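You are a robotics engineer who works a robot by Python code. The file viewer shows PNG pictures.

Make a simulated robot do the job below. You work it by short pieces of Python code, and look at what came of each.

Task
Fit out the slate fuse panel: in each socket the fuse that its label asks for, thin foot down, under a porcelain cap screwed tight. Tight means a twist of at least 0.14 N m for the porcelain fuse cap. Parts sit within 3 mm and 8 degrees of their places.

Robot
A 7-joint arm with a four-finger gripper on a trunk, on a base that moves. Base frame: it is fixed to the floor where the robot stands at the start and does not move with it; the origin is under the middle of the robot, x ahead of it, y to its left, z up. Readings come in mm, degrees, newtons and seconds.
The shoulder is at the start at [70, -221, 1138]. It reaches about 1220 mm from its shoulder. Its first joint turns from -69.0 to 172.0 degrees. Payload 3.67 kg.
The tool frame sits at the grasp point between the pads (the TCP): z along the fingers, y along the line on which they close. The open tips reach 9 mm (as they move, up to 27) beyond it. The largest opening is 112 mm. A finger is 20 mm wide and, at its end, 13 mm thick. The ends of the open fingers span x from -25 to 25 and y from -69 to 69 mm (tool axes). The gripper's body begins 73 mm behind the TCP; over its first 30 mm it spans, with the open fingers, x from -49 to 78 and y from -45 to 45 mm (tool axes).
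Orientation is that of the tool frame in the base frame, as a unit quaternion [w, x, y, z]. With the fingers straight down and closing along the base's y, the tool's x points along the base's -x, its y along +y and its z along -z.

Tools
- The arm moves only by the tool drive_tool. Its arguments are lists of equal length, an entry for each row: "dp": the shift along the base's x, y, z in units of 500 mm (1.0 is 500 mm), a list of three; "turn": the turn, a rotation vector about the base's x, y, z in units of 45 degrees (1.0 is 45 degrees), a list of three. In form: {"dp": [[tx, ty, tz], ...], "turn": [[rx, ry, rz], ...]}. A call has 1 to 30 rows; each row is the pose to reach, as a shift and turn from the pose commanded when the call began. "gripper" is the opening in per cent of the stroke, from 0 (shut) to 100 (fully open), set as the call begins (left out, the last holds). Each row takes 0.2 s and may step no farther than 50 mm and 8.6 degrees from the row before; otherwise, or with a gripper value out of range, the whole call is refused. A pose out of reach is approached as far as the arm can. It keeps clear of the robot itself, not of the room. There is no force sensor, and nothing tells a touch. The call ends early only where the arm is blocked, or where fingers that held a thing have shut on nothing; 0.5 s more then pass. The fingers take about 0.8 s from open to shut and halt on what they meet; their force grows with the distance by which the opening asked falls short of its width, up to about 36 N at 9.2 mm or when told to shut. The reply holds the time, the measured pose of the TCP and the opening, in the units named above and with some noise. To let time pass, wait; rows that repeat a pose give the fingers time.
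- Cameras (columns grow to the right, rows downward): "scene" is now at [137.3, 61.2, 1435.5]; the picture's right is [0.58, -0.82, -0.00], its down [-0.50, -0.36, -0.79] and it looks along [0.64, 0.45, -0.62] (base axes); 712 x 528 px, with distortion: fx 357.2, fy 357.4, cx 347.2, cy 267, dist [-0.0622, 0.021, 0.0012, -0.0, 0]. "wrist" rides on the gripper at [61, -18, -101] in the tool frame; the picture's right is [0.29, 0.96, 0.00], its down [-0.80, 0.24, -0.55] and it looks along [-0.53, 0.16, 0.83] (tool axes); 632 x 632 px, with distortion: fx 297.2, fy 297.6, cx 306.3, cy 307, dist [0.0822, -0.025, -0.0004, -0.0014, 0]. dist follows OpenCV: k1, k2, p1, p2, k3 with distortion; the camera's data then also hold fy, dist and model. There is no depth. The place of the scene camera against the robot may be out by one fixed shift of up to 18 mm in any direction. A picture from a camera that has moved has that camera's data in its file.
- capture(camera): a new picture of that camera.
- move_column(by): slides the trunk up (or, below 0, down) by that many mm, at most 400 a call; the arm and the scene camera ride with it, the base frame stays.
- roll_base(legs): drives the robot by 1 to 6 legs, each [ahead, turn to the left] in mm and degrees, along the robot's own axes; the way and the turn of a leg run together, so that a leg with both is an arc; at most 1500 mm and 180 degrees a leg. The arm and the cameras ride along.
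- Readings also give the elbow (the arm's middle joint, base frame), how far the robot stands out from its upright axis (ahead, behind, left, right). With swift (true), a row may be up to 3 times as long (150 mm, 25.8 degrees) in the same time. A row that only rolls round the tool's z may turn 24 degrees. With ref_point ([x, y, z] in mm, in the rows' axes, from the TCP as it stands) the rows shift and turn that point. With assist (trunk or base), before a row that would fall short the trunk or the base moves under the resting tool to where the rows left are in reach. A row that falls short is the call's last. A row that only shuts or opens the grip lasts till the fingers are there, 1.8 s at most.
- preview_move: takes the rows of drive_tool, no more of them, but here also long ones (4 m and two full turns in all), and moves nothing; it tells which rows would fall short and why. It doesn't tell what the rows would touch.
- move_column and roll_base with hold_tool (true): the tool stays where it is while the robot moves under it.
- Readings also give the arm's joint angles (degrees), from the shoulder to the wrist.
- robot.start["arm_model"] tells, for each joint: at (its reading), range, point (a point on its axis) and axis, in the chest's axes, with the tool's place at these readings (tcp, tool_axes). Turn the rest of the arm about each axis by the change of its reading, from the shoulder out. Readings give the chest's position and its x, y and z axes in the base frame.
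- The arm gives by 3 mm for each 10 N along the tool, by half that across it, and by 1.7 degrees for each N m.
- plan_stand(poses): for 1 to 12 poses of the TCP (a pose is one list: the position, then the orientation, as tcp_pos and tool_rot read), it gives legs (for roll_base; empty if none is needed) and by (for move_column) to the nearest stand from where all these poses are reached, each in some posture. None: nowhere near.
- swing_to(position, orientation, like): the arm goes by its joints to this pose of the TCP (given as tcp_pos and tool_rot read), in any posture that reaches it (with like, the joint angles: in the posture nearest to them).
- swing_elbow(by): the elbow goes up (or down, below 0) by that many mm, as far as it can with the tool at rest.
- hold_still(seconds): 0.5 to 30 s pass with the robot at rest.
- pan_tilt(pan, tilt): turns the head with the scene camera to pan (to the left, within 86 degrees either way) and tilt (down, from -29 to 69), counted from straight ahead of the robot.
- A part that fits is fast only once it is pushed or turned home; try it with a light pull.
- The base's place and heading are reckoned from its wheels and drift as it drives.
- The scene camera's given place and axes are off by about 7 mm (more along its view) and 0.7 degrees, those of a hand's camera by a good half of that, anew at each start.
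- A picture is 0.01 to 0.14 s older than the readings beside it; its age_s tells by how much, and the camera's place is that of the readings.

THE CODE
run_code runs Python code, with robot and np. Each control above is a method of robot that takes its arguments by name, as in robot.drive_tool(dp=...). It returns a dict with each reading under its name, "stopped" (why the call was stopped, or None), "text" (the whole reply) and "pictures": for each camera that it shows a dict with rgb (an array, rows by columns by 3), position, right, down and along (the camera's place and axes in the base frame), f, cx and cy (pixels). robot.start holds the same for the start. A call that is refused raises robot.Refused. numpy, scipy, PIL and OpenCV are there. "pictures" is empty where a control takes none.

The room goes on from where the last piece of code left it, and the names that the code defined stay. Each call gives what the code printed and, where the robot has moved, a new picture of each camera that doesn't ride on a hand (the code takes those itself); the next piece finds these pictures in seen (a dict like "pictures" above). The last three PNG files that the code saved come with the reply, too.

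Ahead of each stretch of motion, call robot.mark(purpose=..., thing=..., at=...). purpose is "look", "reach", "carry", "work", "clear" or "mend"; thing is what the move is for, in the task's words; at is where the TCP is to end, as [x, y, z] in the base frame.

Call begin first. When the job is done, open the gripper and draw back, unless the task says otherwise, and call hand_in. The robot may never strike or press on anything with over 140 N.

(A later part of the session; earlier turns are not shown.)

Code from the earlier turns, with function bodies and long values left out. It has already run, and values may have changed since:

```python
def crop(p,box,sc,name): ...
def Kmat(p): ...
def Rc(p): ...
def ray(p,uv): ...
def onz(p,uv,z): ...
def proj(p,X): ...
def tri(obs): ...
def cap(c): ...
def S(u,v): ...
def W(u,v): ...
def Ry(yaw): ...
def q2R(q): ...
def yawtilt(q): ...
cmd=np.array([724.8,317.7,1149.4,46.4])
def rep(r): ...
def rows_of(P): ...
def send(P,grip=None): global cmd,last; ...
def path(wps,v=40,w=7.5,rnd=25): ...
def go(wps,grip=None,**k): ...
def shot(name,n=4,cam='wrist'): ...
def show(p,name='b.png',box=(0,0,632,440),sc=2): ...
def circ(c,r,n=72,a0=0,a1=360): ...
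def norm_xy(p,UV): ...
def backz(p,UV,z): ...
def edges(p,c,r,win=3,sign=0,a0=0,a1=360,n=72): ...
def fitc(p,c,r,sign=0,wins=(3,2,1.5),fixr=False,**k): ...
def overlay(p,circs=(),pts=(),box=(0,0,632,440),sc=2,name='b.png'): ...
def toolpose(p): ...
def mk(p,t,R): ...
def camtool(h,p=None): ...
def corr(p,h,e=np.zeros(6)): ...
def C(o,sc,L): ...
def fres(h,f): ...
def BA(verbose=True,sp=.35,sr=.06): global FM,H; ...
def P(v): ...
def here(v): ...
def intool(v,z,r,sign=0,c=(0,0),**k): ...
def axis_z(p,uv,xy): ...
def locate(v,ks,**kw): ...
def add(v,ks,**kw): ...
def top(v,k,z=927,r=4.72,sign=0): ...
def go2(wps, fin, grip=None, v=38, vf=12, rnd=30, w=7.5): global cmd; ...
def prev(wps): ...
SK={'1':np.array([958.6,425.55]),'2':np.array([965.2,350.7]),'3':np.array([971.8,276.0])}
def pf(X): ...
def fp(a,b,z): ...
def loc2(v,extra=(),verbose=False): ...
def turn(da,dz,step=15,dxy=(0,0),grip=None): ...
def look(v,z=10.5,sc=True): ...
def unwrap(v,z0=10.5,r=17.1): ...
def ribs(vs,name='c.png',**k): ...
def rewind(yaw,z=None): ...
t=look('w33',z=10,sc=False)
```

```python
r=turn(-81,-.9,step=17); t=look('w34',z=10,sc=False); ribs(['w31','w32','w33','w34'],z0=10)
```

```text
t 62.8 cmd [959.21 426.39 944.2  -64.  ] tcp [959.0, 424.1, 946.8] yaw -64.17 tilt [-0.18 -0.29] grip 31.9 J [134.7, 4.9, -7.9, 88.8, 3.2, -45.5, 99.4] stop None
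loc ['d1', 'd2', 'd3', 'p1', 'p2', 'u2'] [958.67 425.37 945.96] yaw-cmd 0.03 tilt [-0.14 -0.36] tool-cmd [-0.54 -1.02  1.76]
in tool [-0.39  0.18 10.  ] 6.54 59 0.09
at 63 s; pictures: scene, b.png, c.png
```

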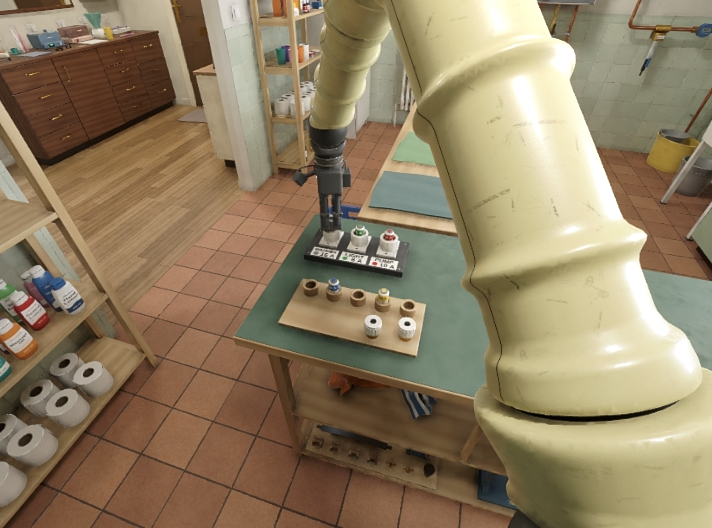

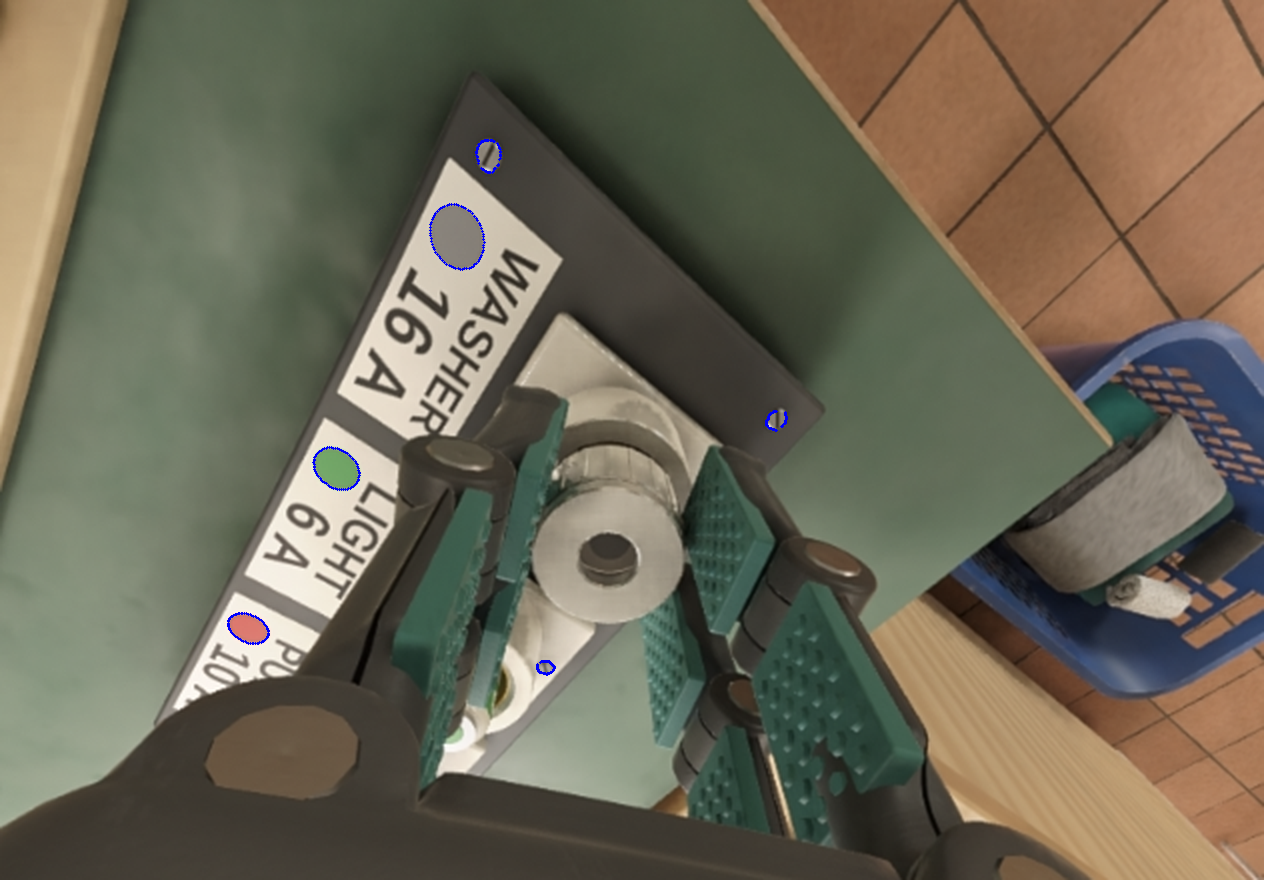

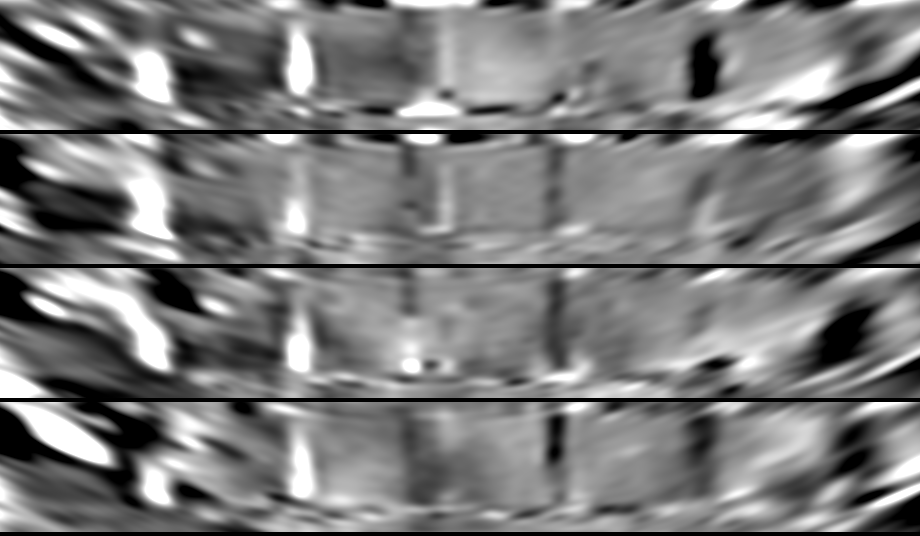

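```python
r=turn(-81,-.9,step=17); t=look('w35',z=10,sc=False); ribs(['w31','w33','w34','w35'],z0=10)
```

```text
t 64.3 cmd [ 959.21  426.39  943.3  -145.  ] tcp [957.9, 424.7, 944.9] yaw -145.45 tilt [ 0.14 -0.08] grip 31.9 J [130.8, -8.6, -23.5, 88.6, 30.8, -50.4, 161.1] stop None
loc ['d2', 'p1', 'p3', 'p4', 'u1', 'u3'] [958.73 425.45 945.01] yaw-cmd -0.42 tilt [ 0.08 -0.01] tool-cmd [-0.49 -0.94  1.71]
in tool [-0.4   0.16 10.  ] 7.09 56 0.05
at 64 s; pictures: scene, b.png, c.png
```

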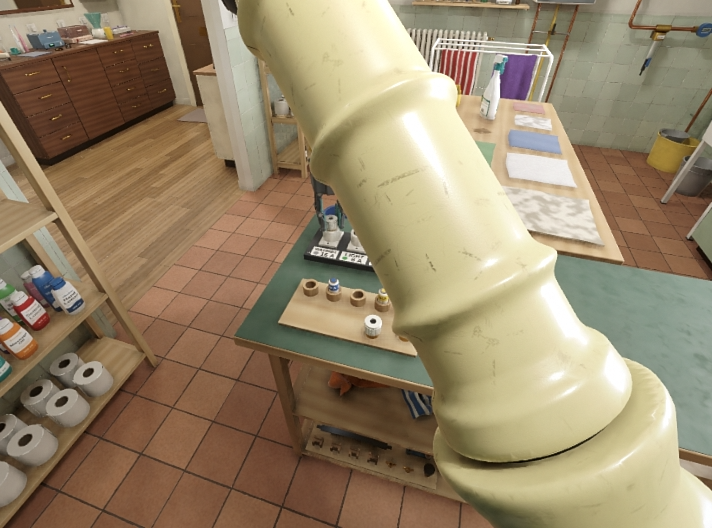

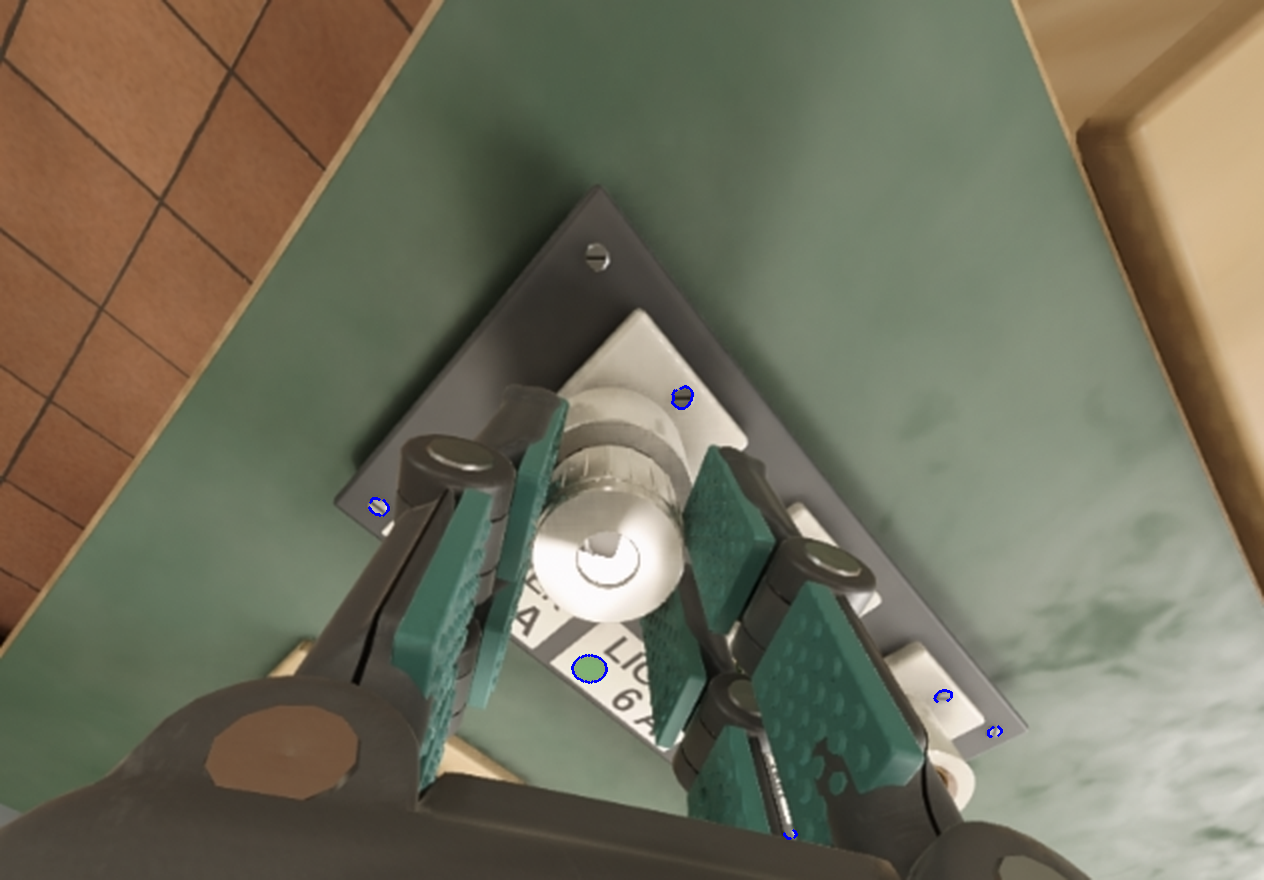

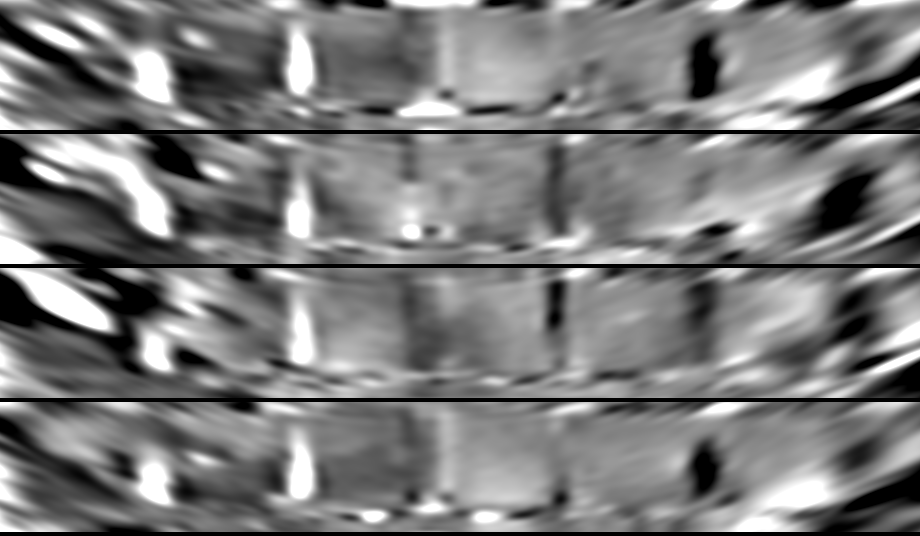

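```python
r=rewind(215,943.6); t=look('w36',z=10,sc=False)
assert np.linalg.norm(t[:2]-SK['1'])<1.6
r=send([cmd+np.r_[.6*(SK['1']-t[:2]),0,0]]*2,grip=28.5); t=look('w37',z=10,sc=False)
r=turn(-81,-1.5,step=17,dxy=np.array([959.2,426.4])-cmd[:2]); t=look('w38',z=10); ribs(['w35','w37','w38'],z0=10)
```

```text
t 68.7 cmd [959.21 426.39 943.6  215.  ] tcp [958.8, 426.8, 944.0] yaw -144.72 tilt [0.07 0.14] grip 45.5 J [123.3, 40.8, 40.6, 88.6, -62.4, -67.2, -137.7] stop None
loc ['d2', 'p2', 'p4', 'u1', 'u3'] [957.94 425.47 944.37] yaw-cmd 0.23 tilt [0.09 0.26] tool-cmd [-1.27 -0.92  0.77]
in tool [-0.13  0.66 10.  ] 7.09 54 0.05
t 69.9 cmd [959.61 426.44 943.6  215.  ] tcp [959.4, 425.4, 943.8] yaw -144.83 tilt [0.22 0.07] grip 32.2 J [123.2, 40.7, 40.6, 88.4, -62.3, -67.2, -137.8] stop None
loc ['d2', 'p1', 'p2', 'p4', 'u1'] [958.44 425.45 944.21] yaw-cmd 0.24 tilt [0.07 0.21] tool-cmd [-1.17 -0.99  0.61]
in tool [-0.95  0.3  10.  ] 7.08 56 0.05
t 71.4 cmd [959.2 426.4 942.1 134. ] tcp [959.2, 425.8, 945.5] yaw 133.84 tilt [ 0.06 -0.15] grip 32.2 J [128.7, 34.8, 29.1, 88.7, -52.8, -60.1, -61.1] stop None
loc ['d2', 'd3', 't3', 'u2'] [959.47 425.58 944.63] yaw-cmd -0.11 tilt [ 0.08 -0.05] tool-cmd [ 0.27 -0.82  2.53]
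in tool [-0.75  0.28 10.  ] 6.52 71 0.05
at 71 s; pictures: scene, b.png, a.png, c.png
```

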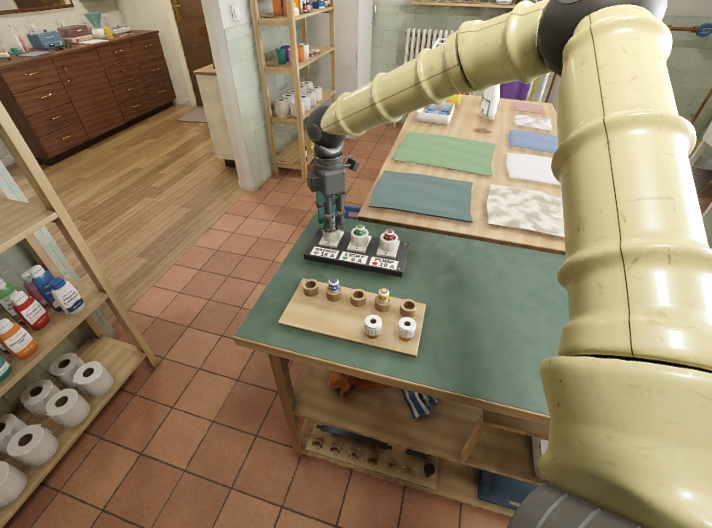

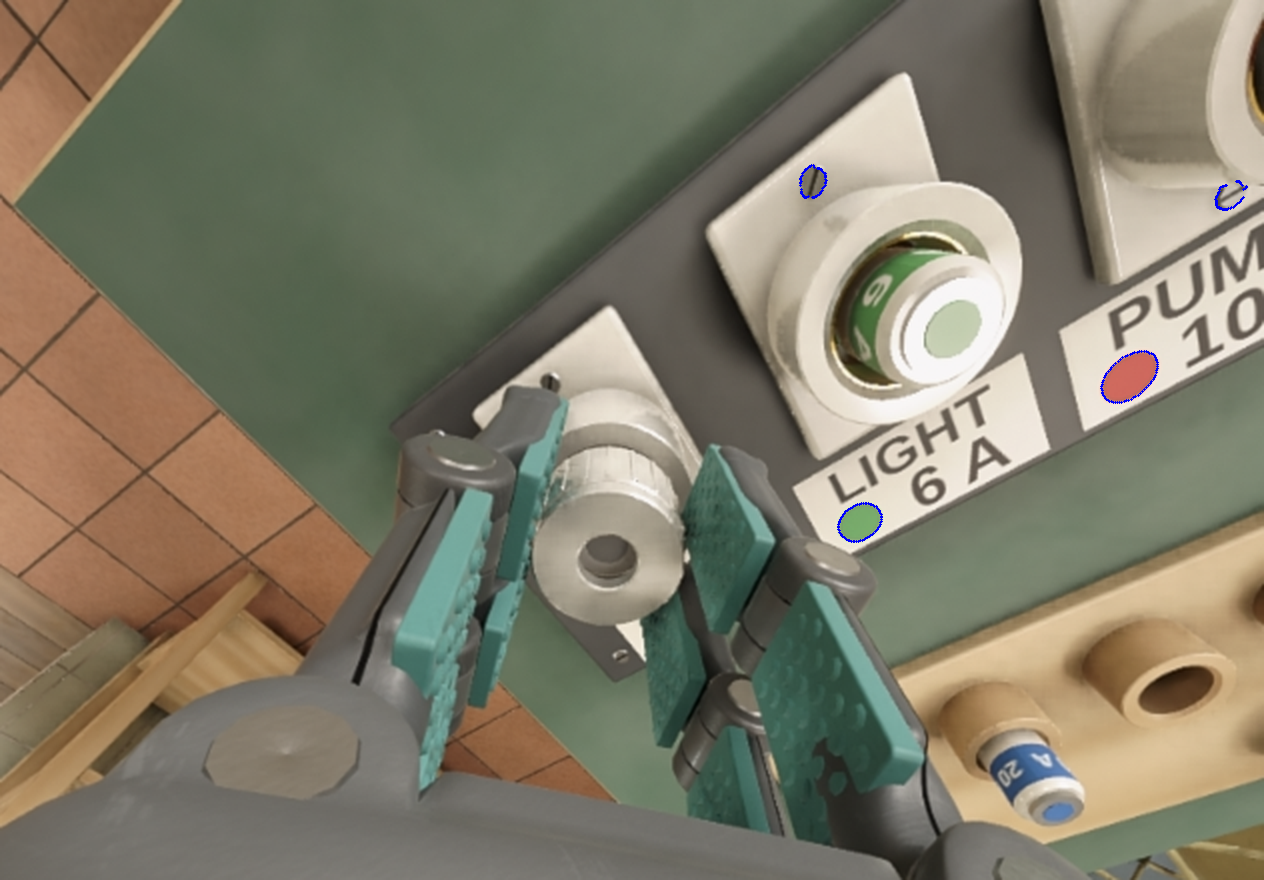

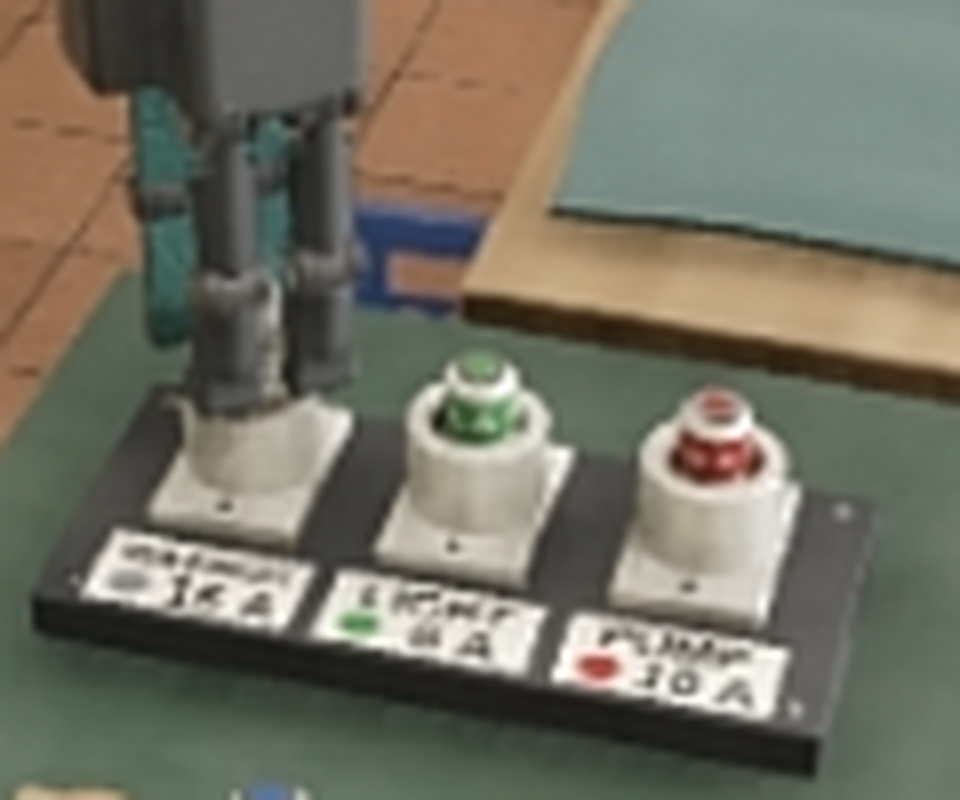

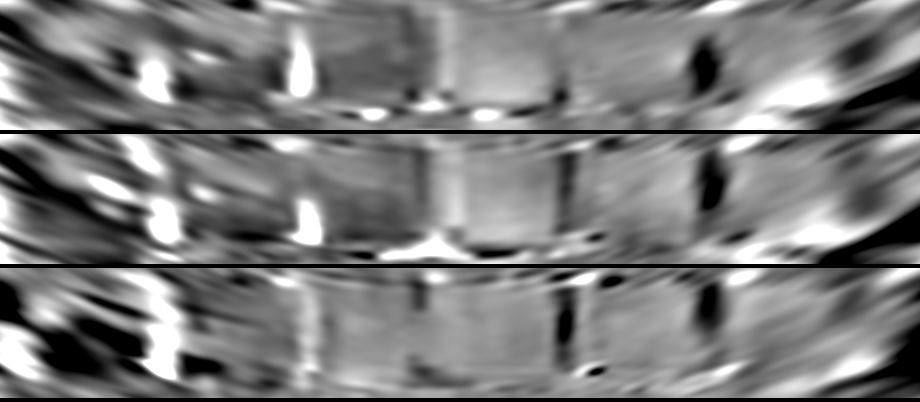

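```python
r=turn(-63,-.7,step=16); t=look('w39',z=9,sc=False); ribs(['w37','w38','w39'],z0=9)
```

```text
t 72.7 cmd [959.2 426.4 941.4  71. ] tcp [960.2, 425.5, 943.6] yaw 71.04 tilt [-0.09 -0.07] grip 32.2 J [132.5, 27.0, 17.7, 88.7, -40.0, -53.3, -5.7] stop None
loc ['d1', 'd2', 't1', 't2'] [958.6  425.48 942.96] yaw-cmd 0.01 tilt [-0.02 -0.09] tool-cmd [-0.6  -0.92  1.56]
in tool [-0.28  0.06  9.  ] 6.5 66 0.05
at 73 s; pictures: scene, b.png, c.png
```

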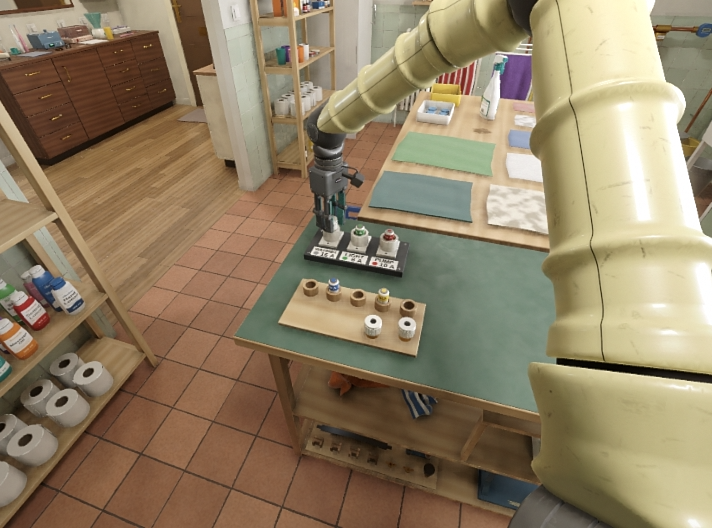

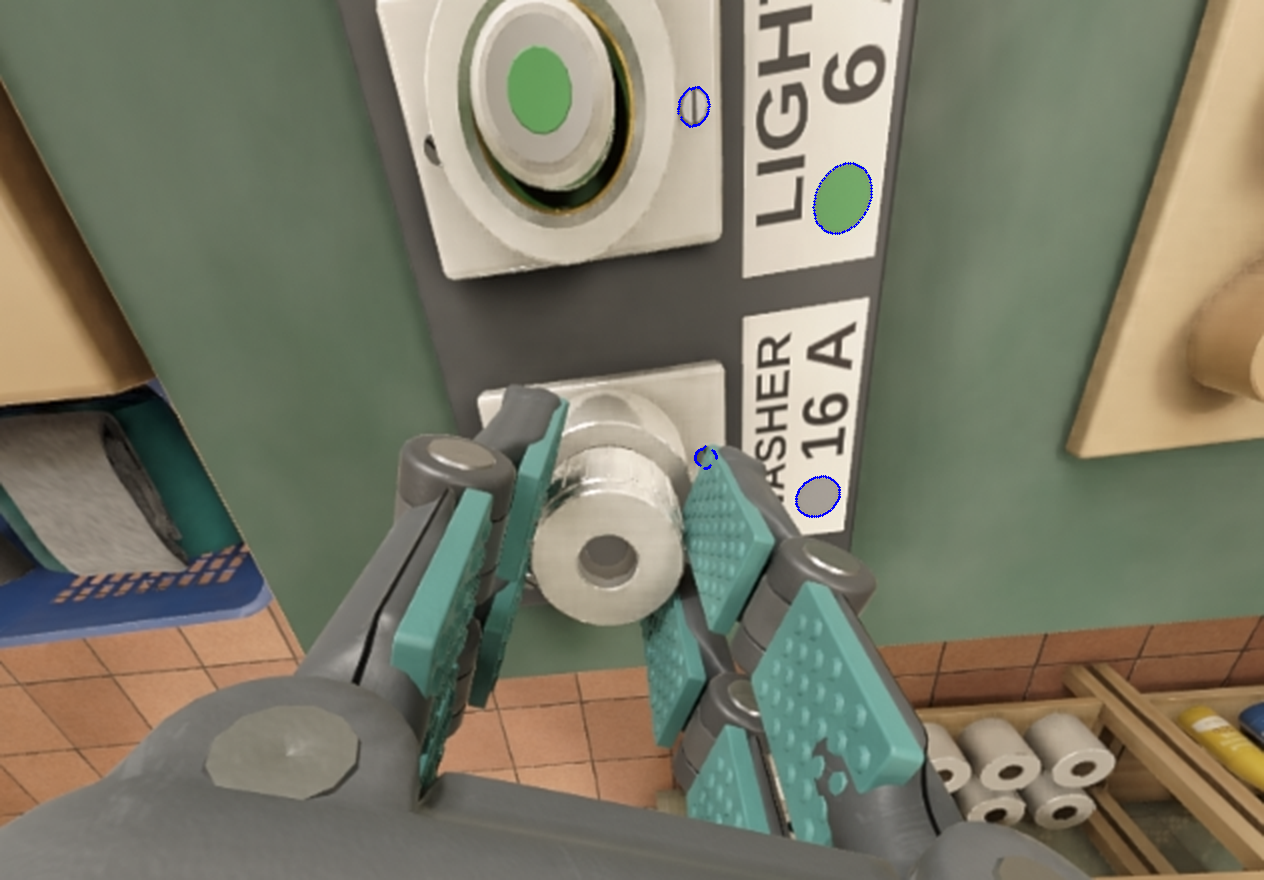

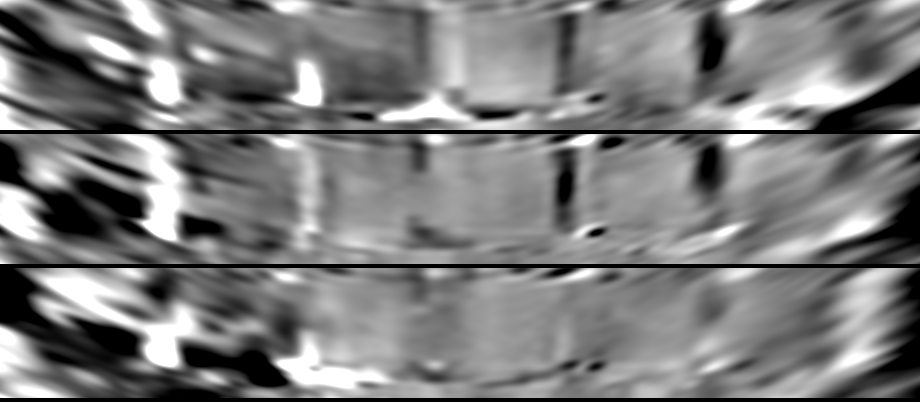

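```python
r=turn(-63,-.7,step=16); t=look('w40',z=9); ribs(['w37','w38','w39','w40'],z0=9)
```

```text
t 74.0 cmd [959.2 426.4 940.7   8. ] tcp [959.4, 425.5, 942.1] yaw 7.57 tilt [-0.12  0.11] grip 32.2 J [134.7, 17.0, 5.7, 88.7, -22.1, -47.7, 45.7] stop None
loc ['d1', 'd2', 'p1', 't1', 't2', 'u3'] [958.55 425.73 942.38] yaw-cmd -0.28 tilt [-0.13  0.08] tool-cmd [-0.65 -0.67  1.68]
in tool [-0.49 -0.03  9.  ] 6.52 68 0.06
at 74 s; pictures: scene, b.png, a.png, c.png
```

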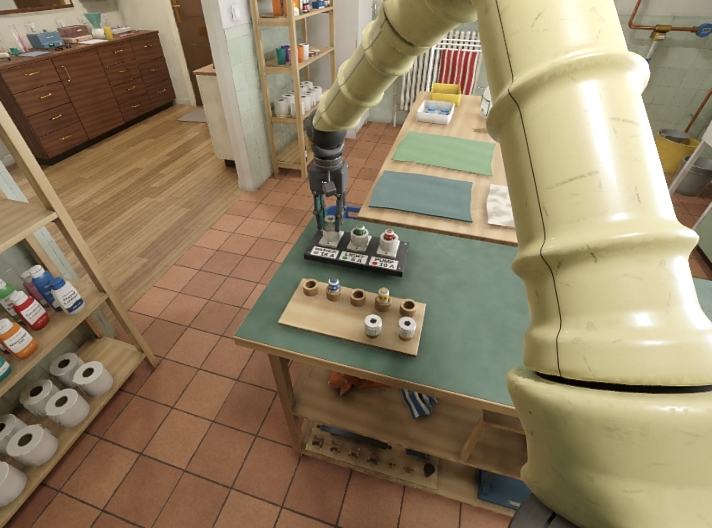

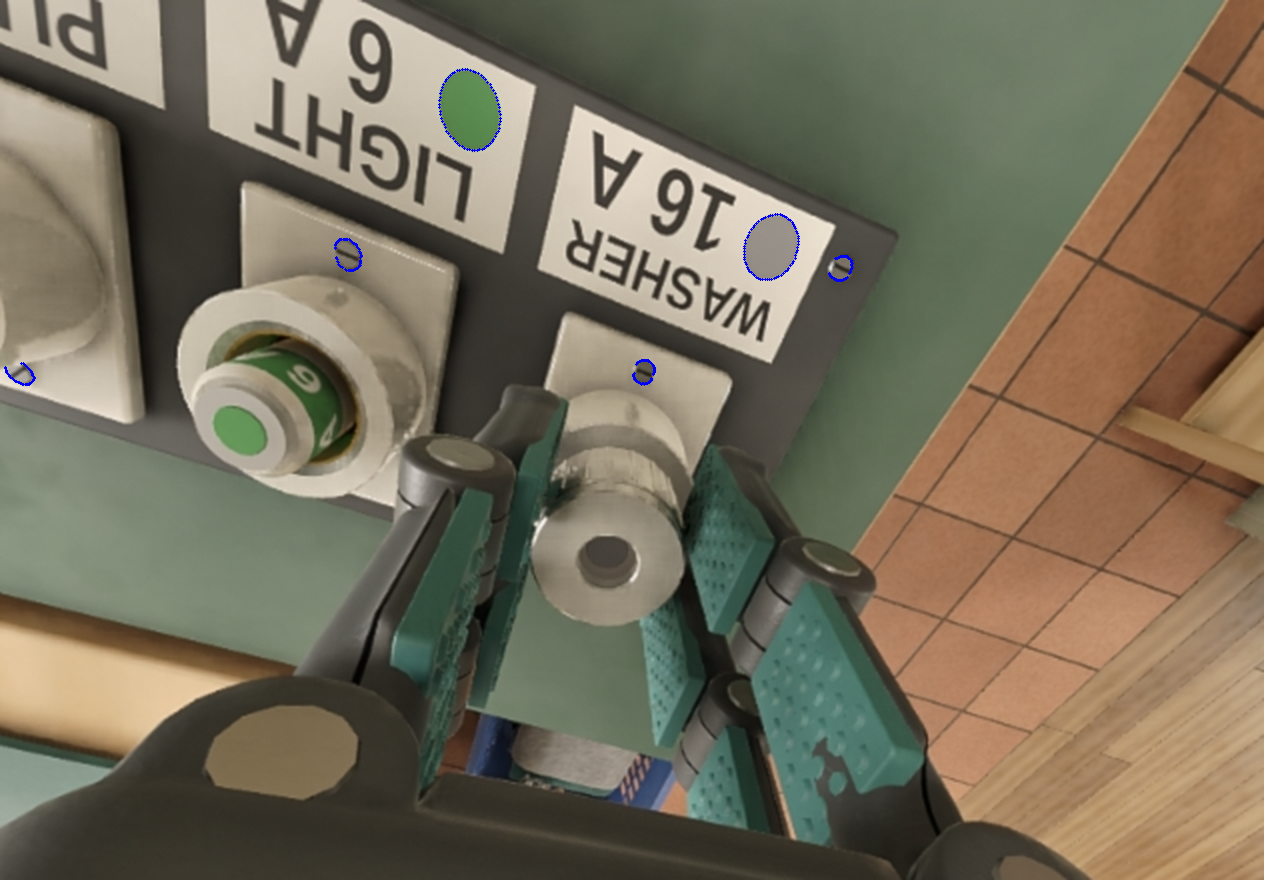

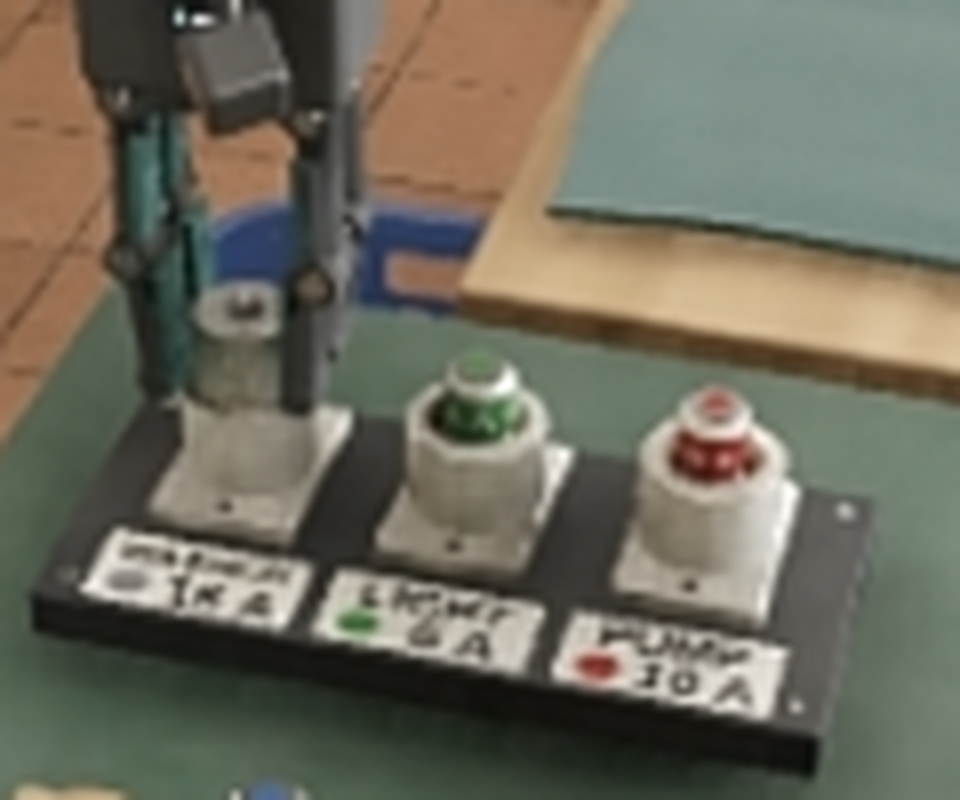

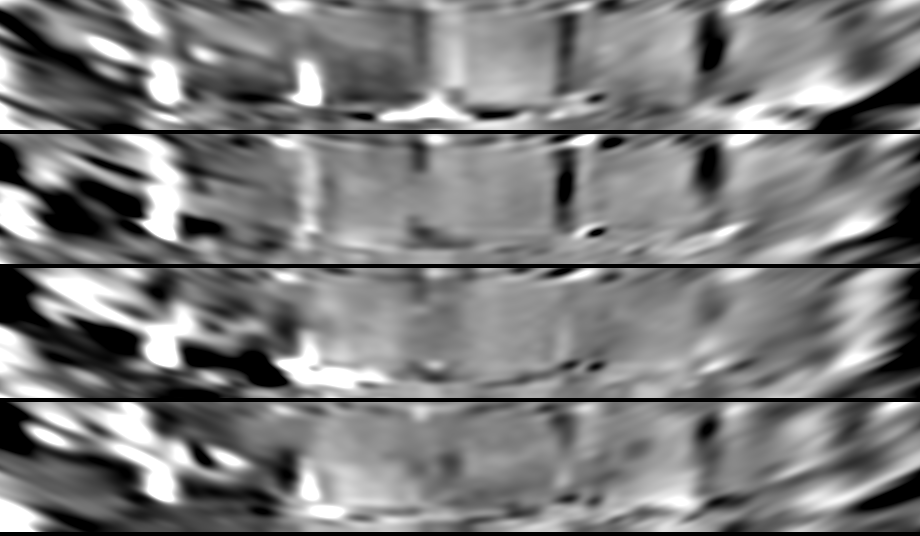

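```python
r=turn(-45,-.5,step=15); t=look('w41',z=9,sc=False); ribs(['w37','w38','w40','w41'],z0=9)
```

```text
t 74.9 cmd [959.2 426.4 940.2 -37. ] tcp [959.5, 425.5, 941.7] yaw -37.45 tilt [ 0. -0.] grip 32.2 J [134.8, 9.4, -2.8, 88.7, -6.6, -45.6, 79.7] stop None
loc ['d1', 'd2', 'd3', 'p1', 't1', 't2', 't3'] [958.63 425.68 941.8 ] yaw-cmd -0.24 tilt [-0.08  0.01] tool-cmd [-0.57 -0.72  1.6 ]
in tool [-0.5  0.1  9. ] 6.45 65 0.05
at 75 s; pictures: scene, b.png, c.png
```

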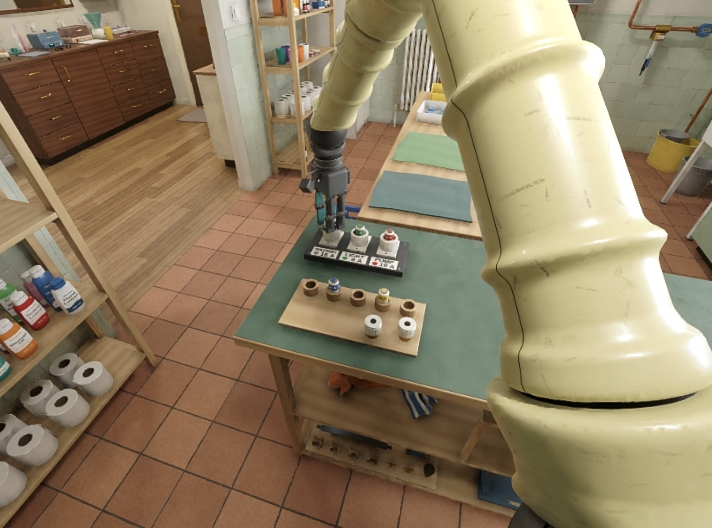

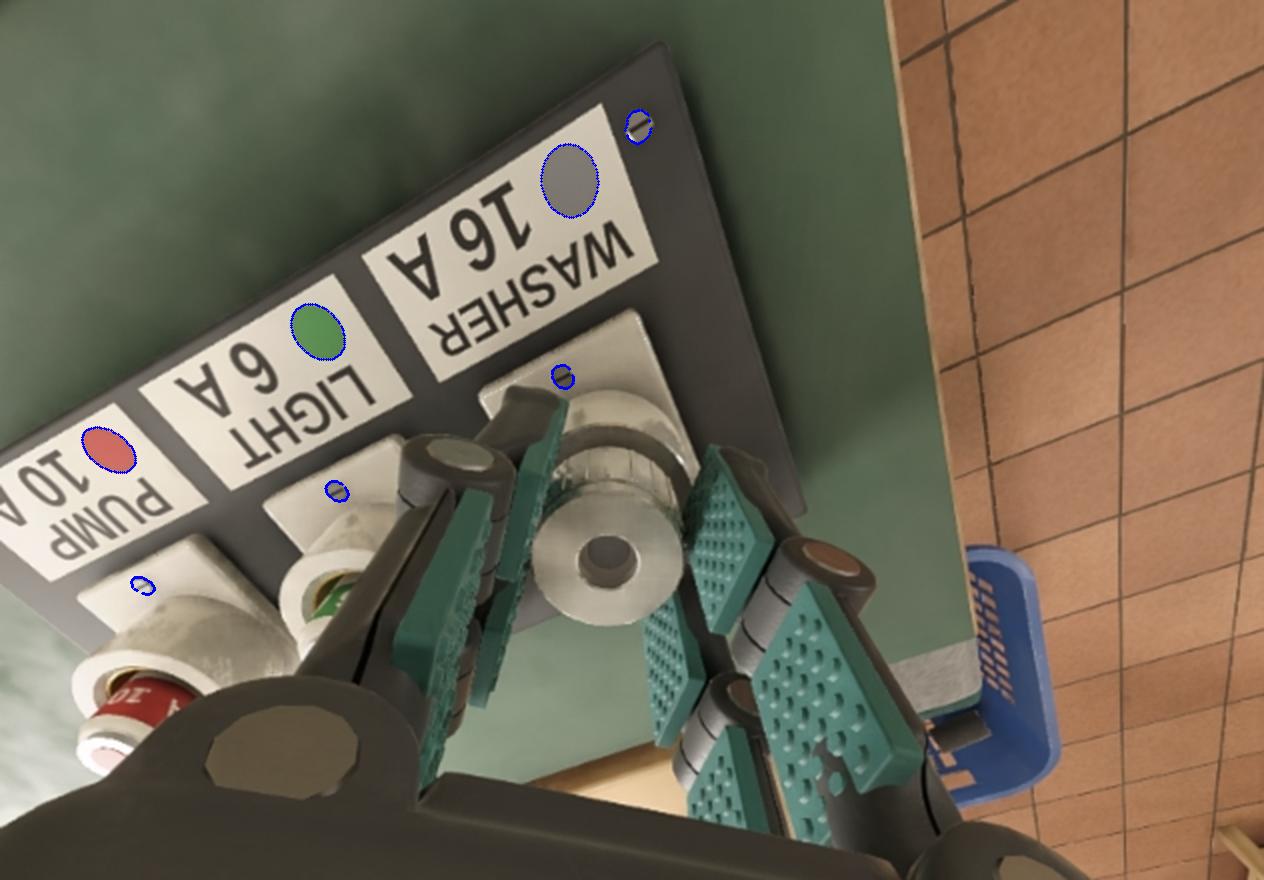

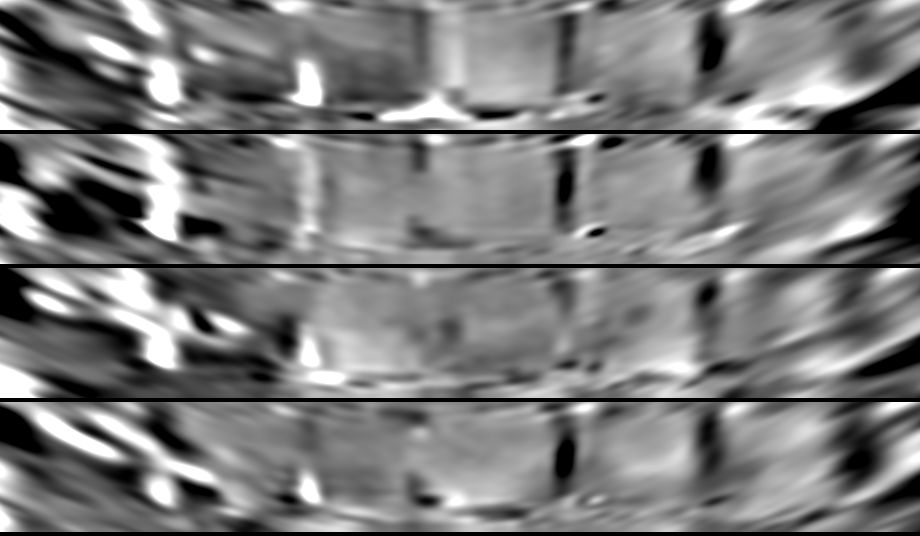

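```python
r=turn(-45,-.5,step=15); t=look('w42',z=9,sc=False); ribs(['w37','w40','w41','w42'],z0=9)
```

```text
t 76.3 cmd [959.2 426.4 939.7 -82. ] tcp [959.2, 425.3, 941.9] yaw -82.46 tilt [ 0.02 -0.32] grip 32.2 J [133.8, 1.9, -11.1, 88.6, 9.5, -45.9, 112.8] stop None
loc ['d1', 'p1', 'u2'] [958.6  425.65 941.89] yaw-cmd -0.23 tilt [-0.05 -0.19] tool-cmd [-0.6  -0.75  2.19]
in tool [-0.43  0.16  9.  ] 6.5 63 0.05
at 76 s; pictures: scene, b.png, c.png
```

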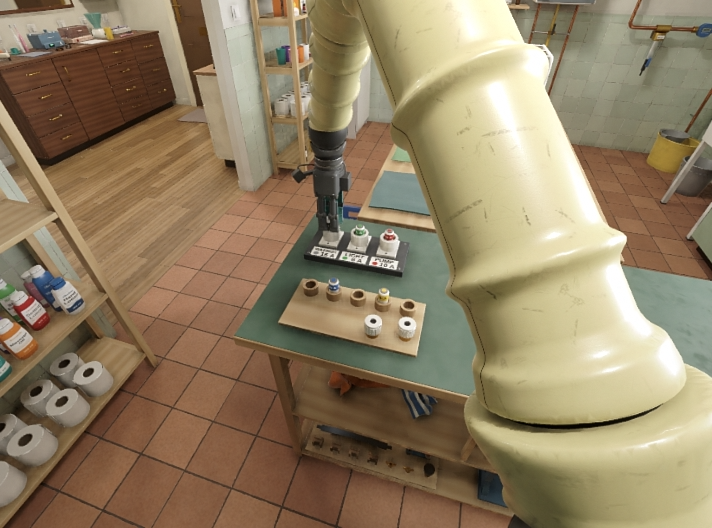

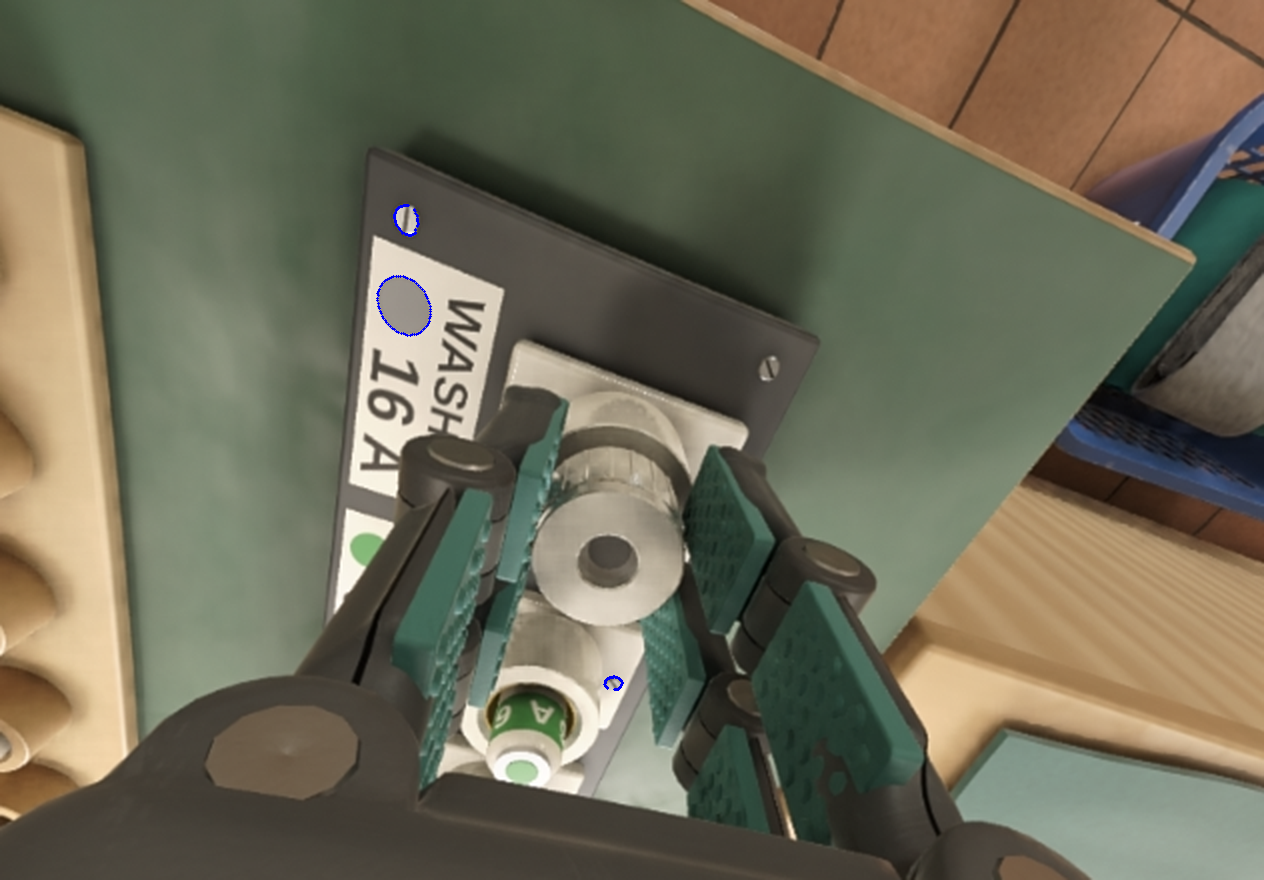

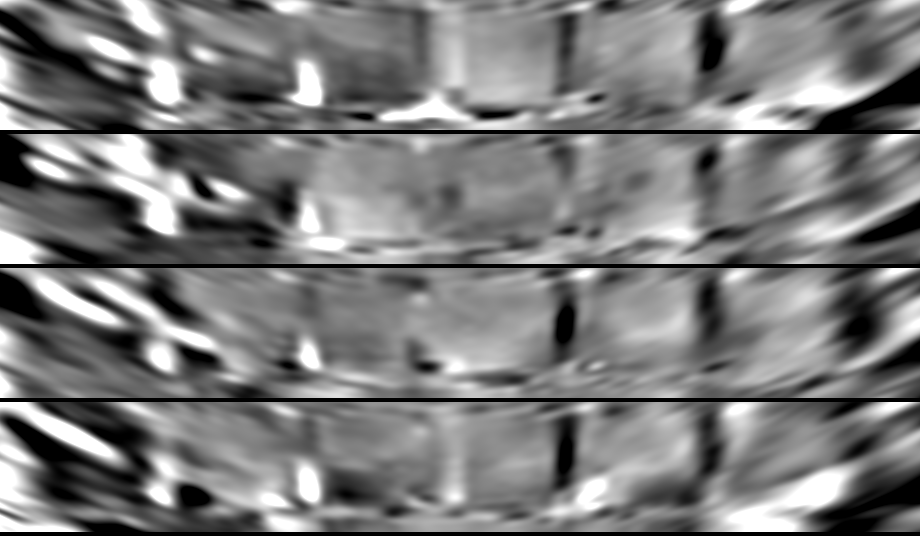

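```python
r=turn(-63,-.5,step=16); t=look('w43',z=9,sc=False); ribs(['w37','w41','w42','w43'],z0=9)
```

```text
t 77.6 cmd [ 959.2  426.4  939.2 -145. ] tcp [959.4, 425.9, 941.3] yaw -144.83 tilt [-0.32  0.26] grip 31.3 J [130.5, -8.5, -23.2, 88.5, 30.0, -49.8, 161.2] stop None
loc ['d2', 'p1', 'p4', 'u1', 'u3'] [958.84 425.71 940.59] yaw-cmd 0.21 tilt [-0.16  0.22] tool-cmd [-0.36 -0.69  1.39]
in tool [-0.7   0.29  9.  ] 7.1 57 0.04
at 78 s; pictures: scene, b.png, c.png
```

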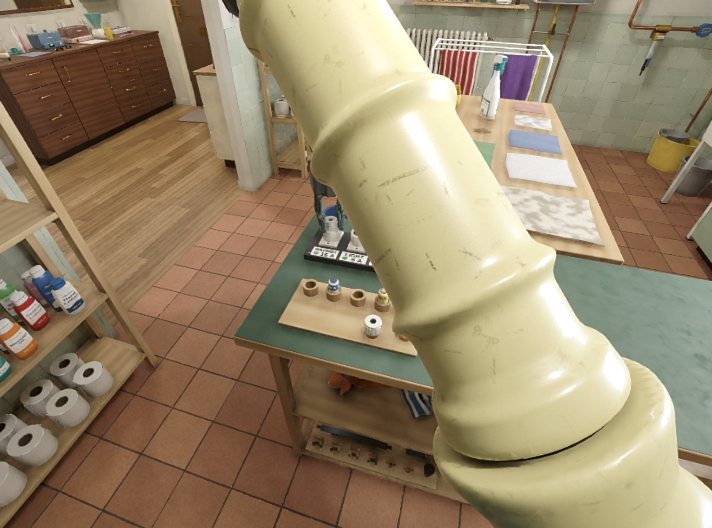

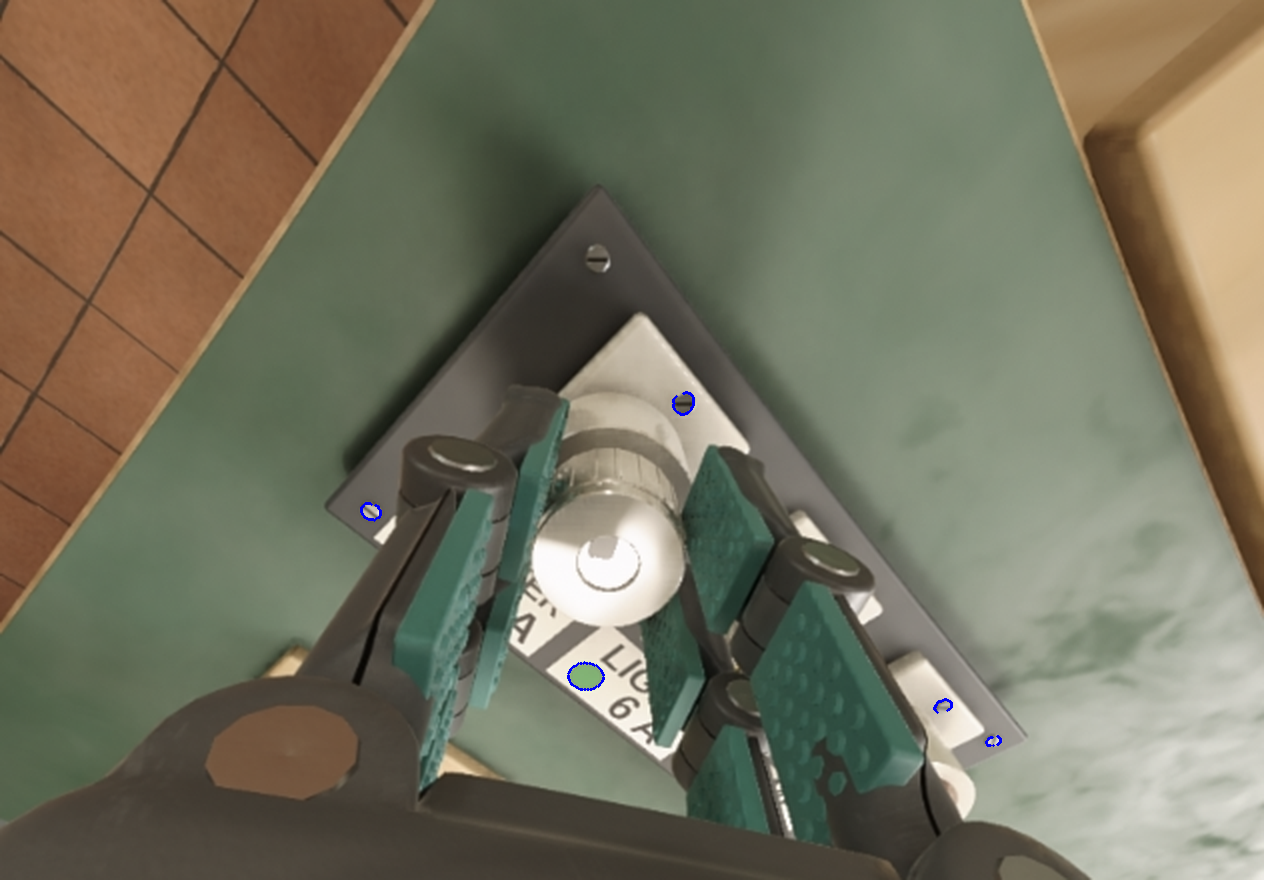

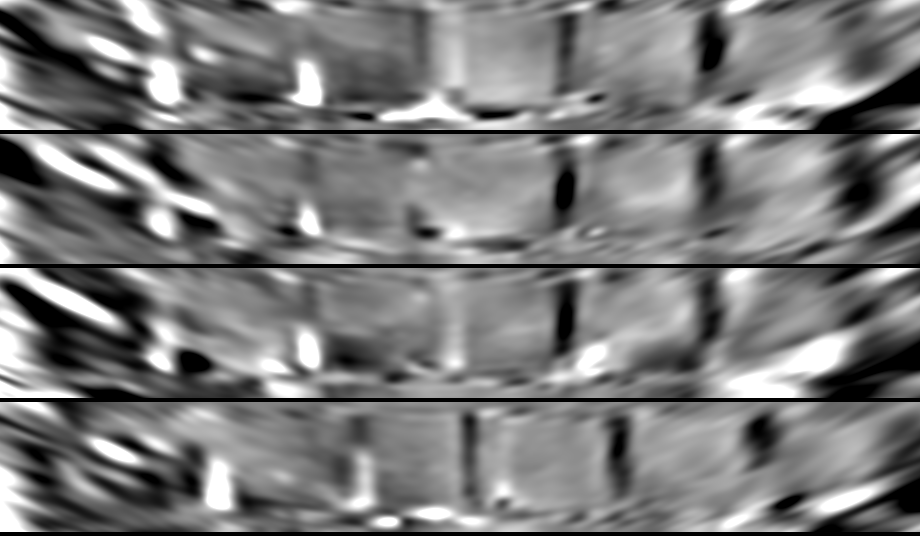

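```python
r=send([cmd.copy(),cmd+[0,0,0,-4],cmd+[0,0,0,-8]],grip=25); t=look('w44',z=9,sc=False); ribs(['w42','w43','w44'],z0=9)
```

```text
t 78.8 cmd [ 959.2  426.4  939.2 -153. ] tcp [959.8, 425.8, 941.2] yaw -152.34 tilt [-0.08 -0.14] grip 31.3 J [130.1, -9.5, -24.5, 88.6, 32.4, -50.3, 166.9] stop None
loc ['d2', 'p4', 'u1', 'u3'] [959.26 425.62 940.61] yaw-cmd 0.77 tilt [-0.21 -0.03] tool-cmd [ 0.06 -0.78  1.41]
in tool [-1.06  0.2   9.  ] 7.1 52 0.05
at 79 s; pictures: scene, b.png, c.png
```

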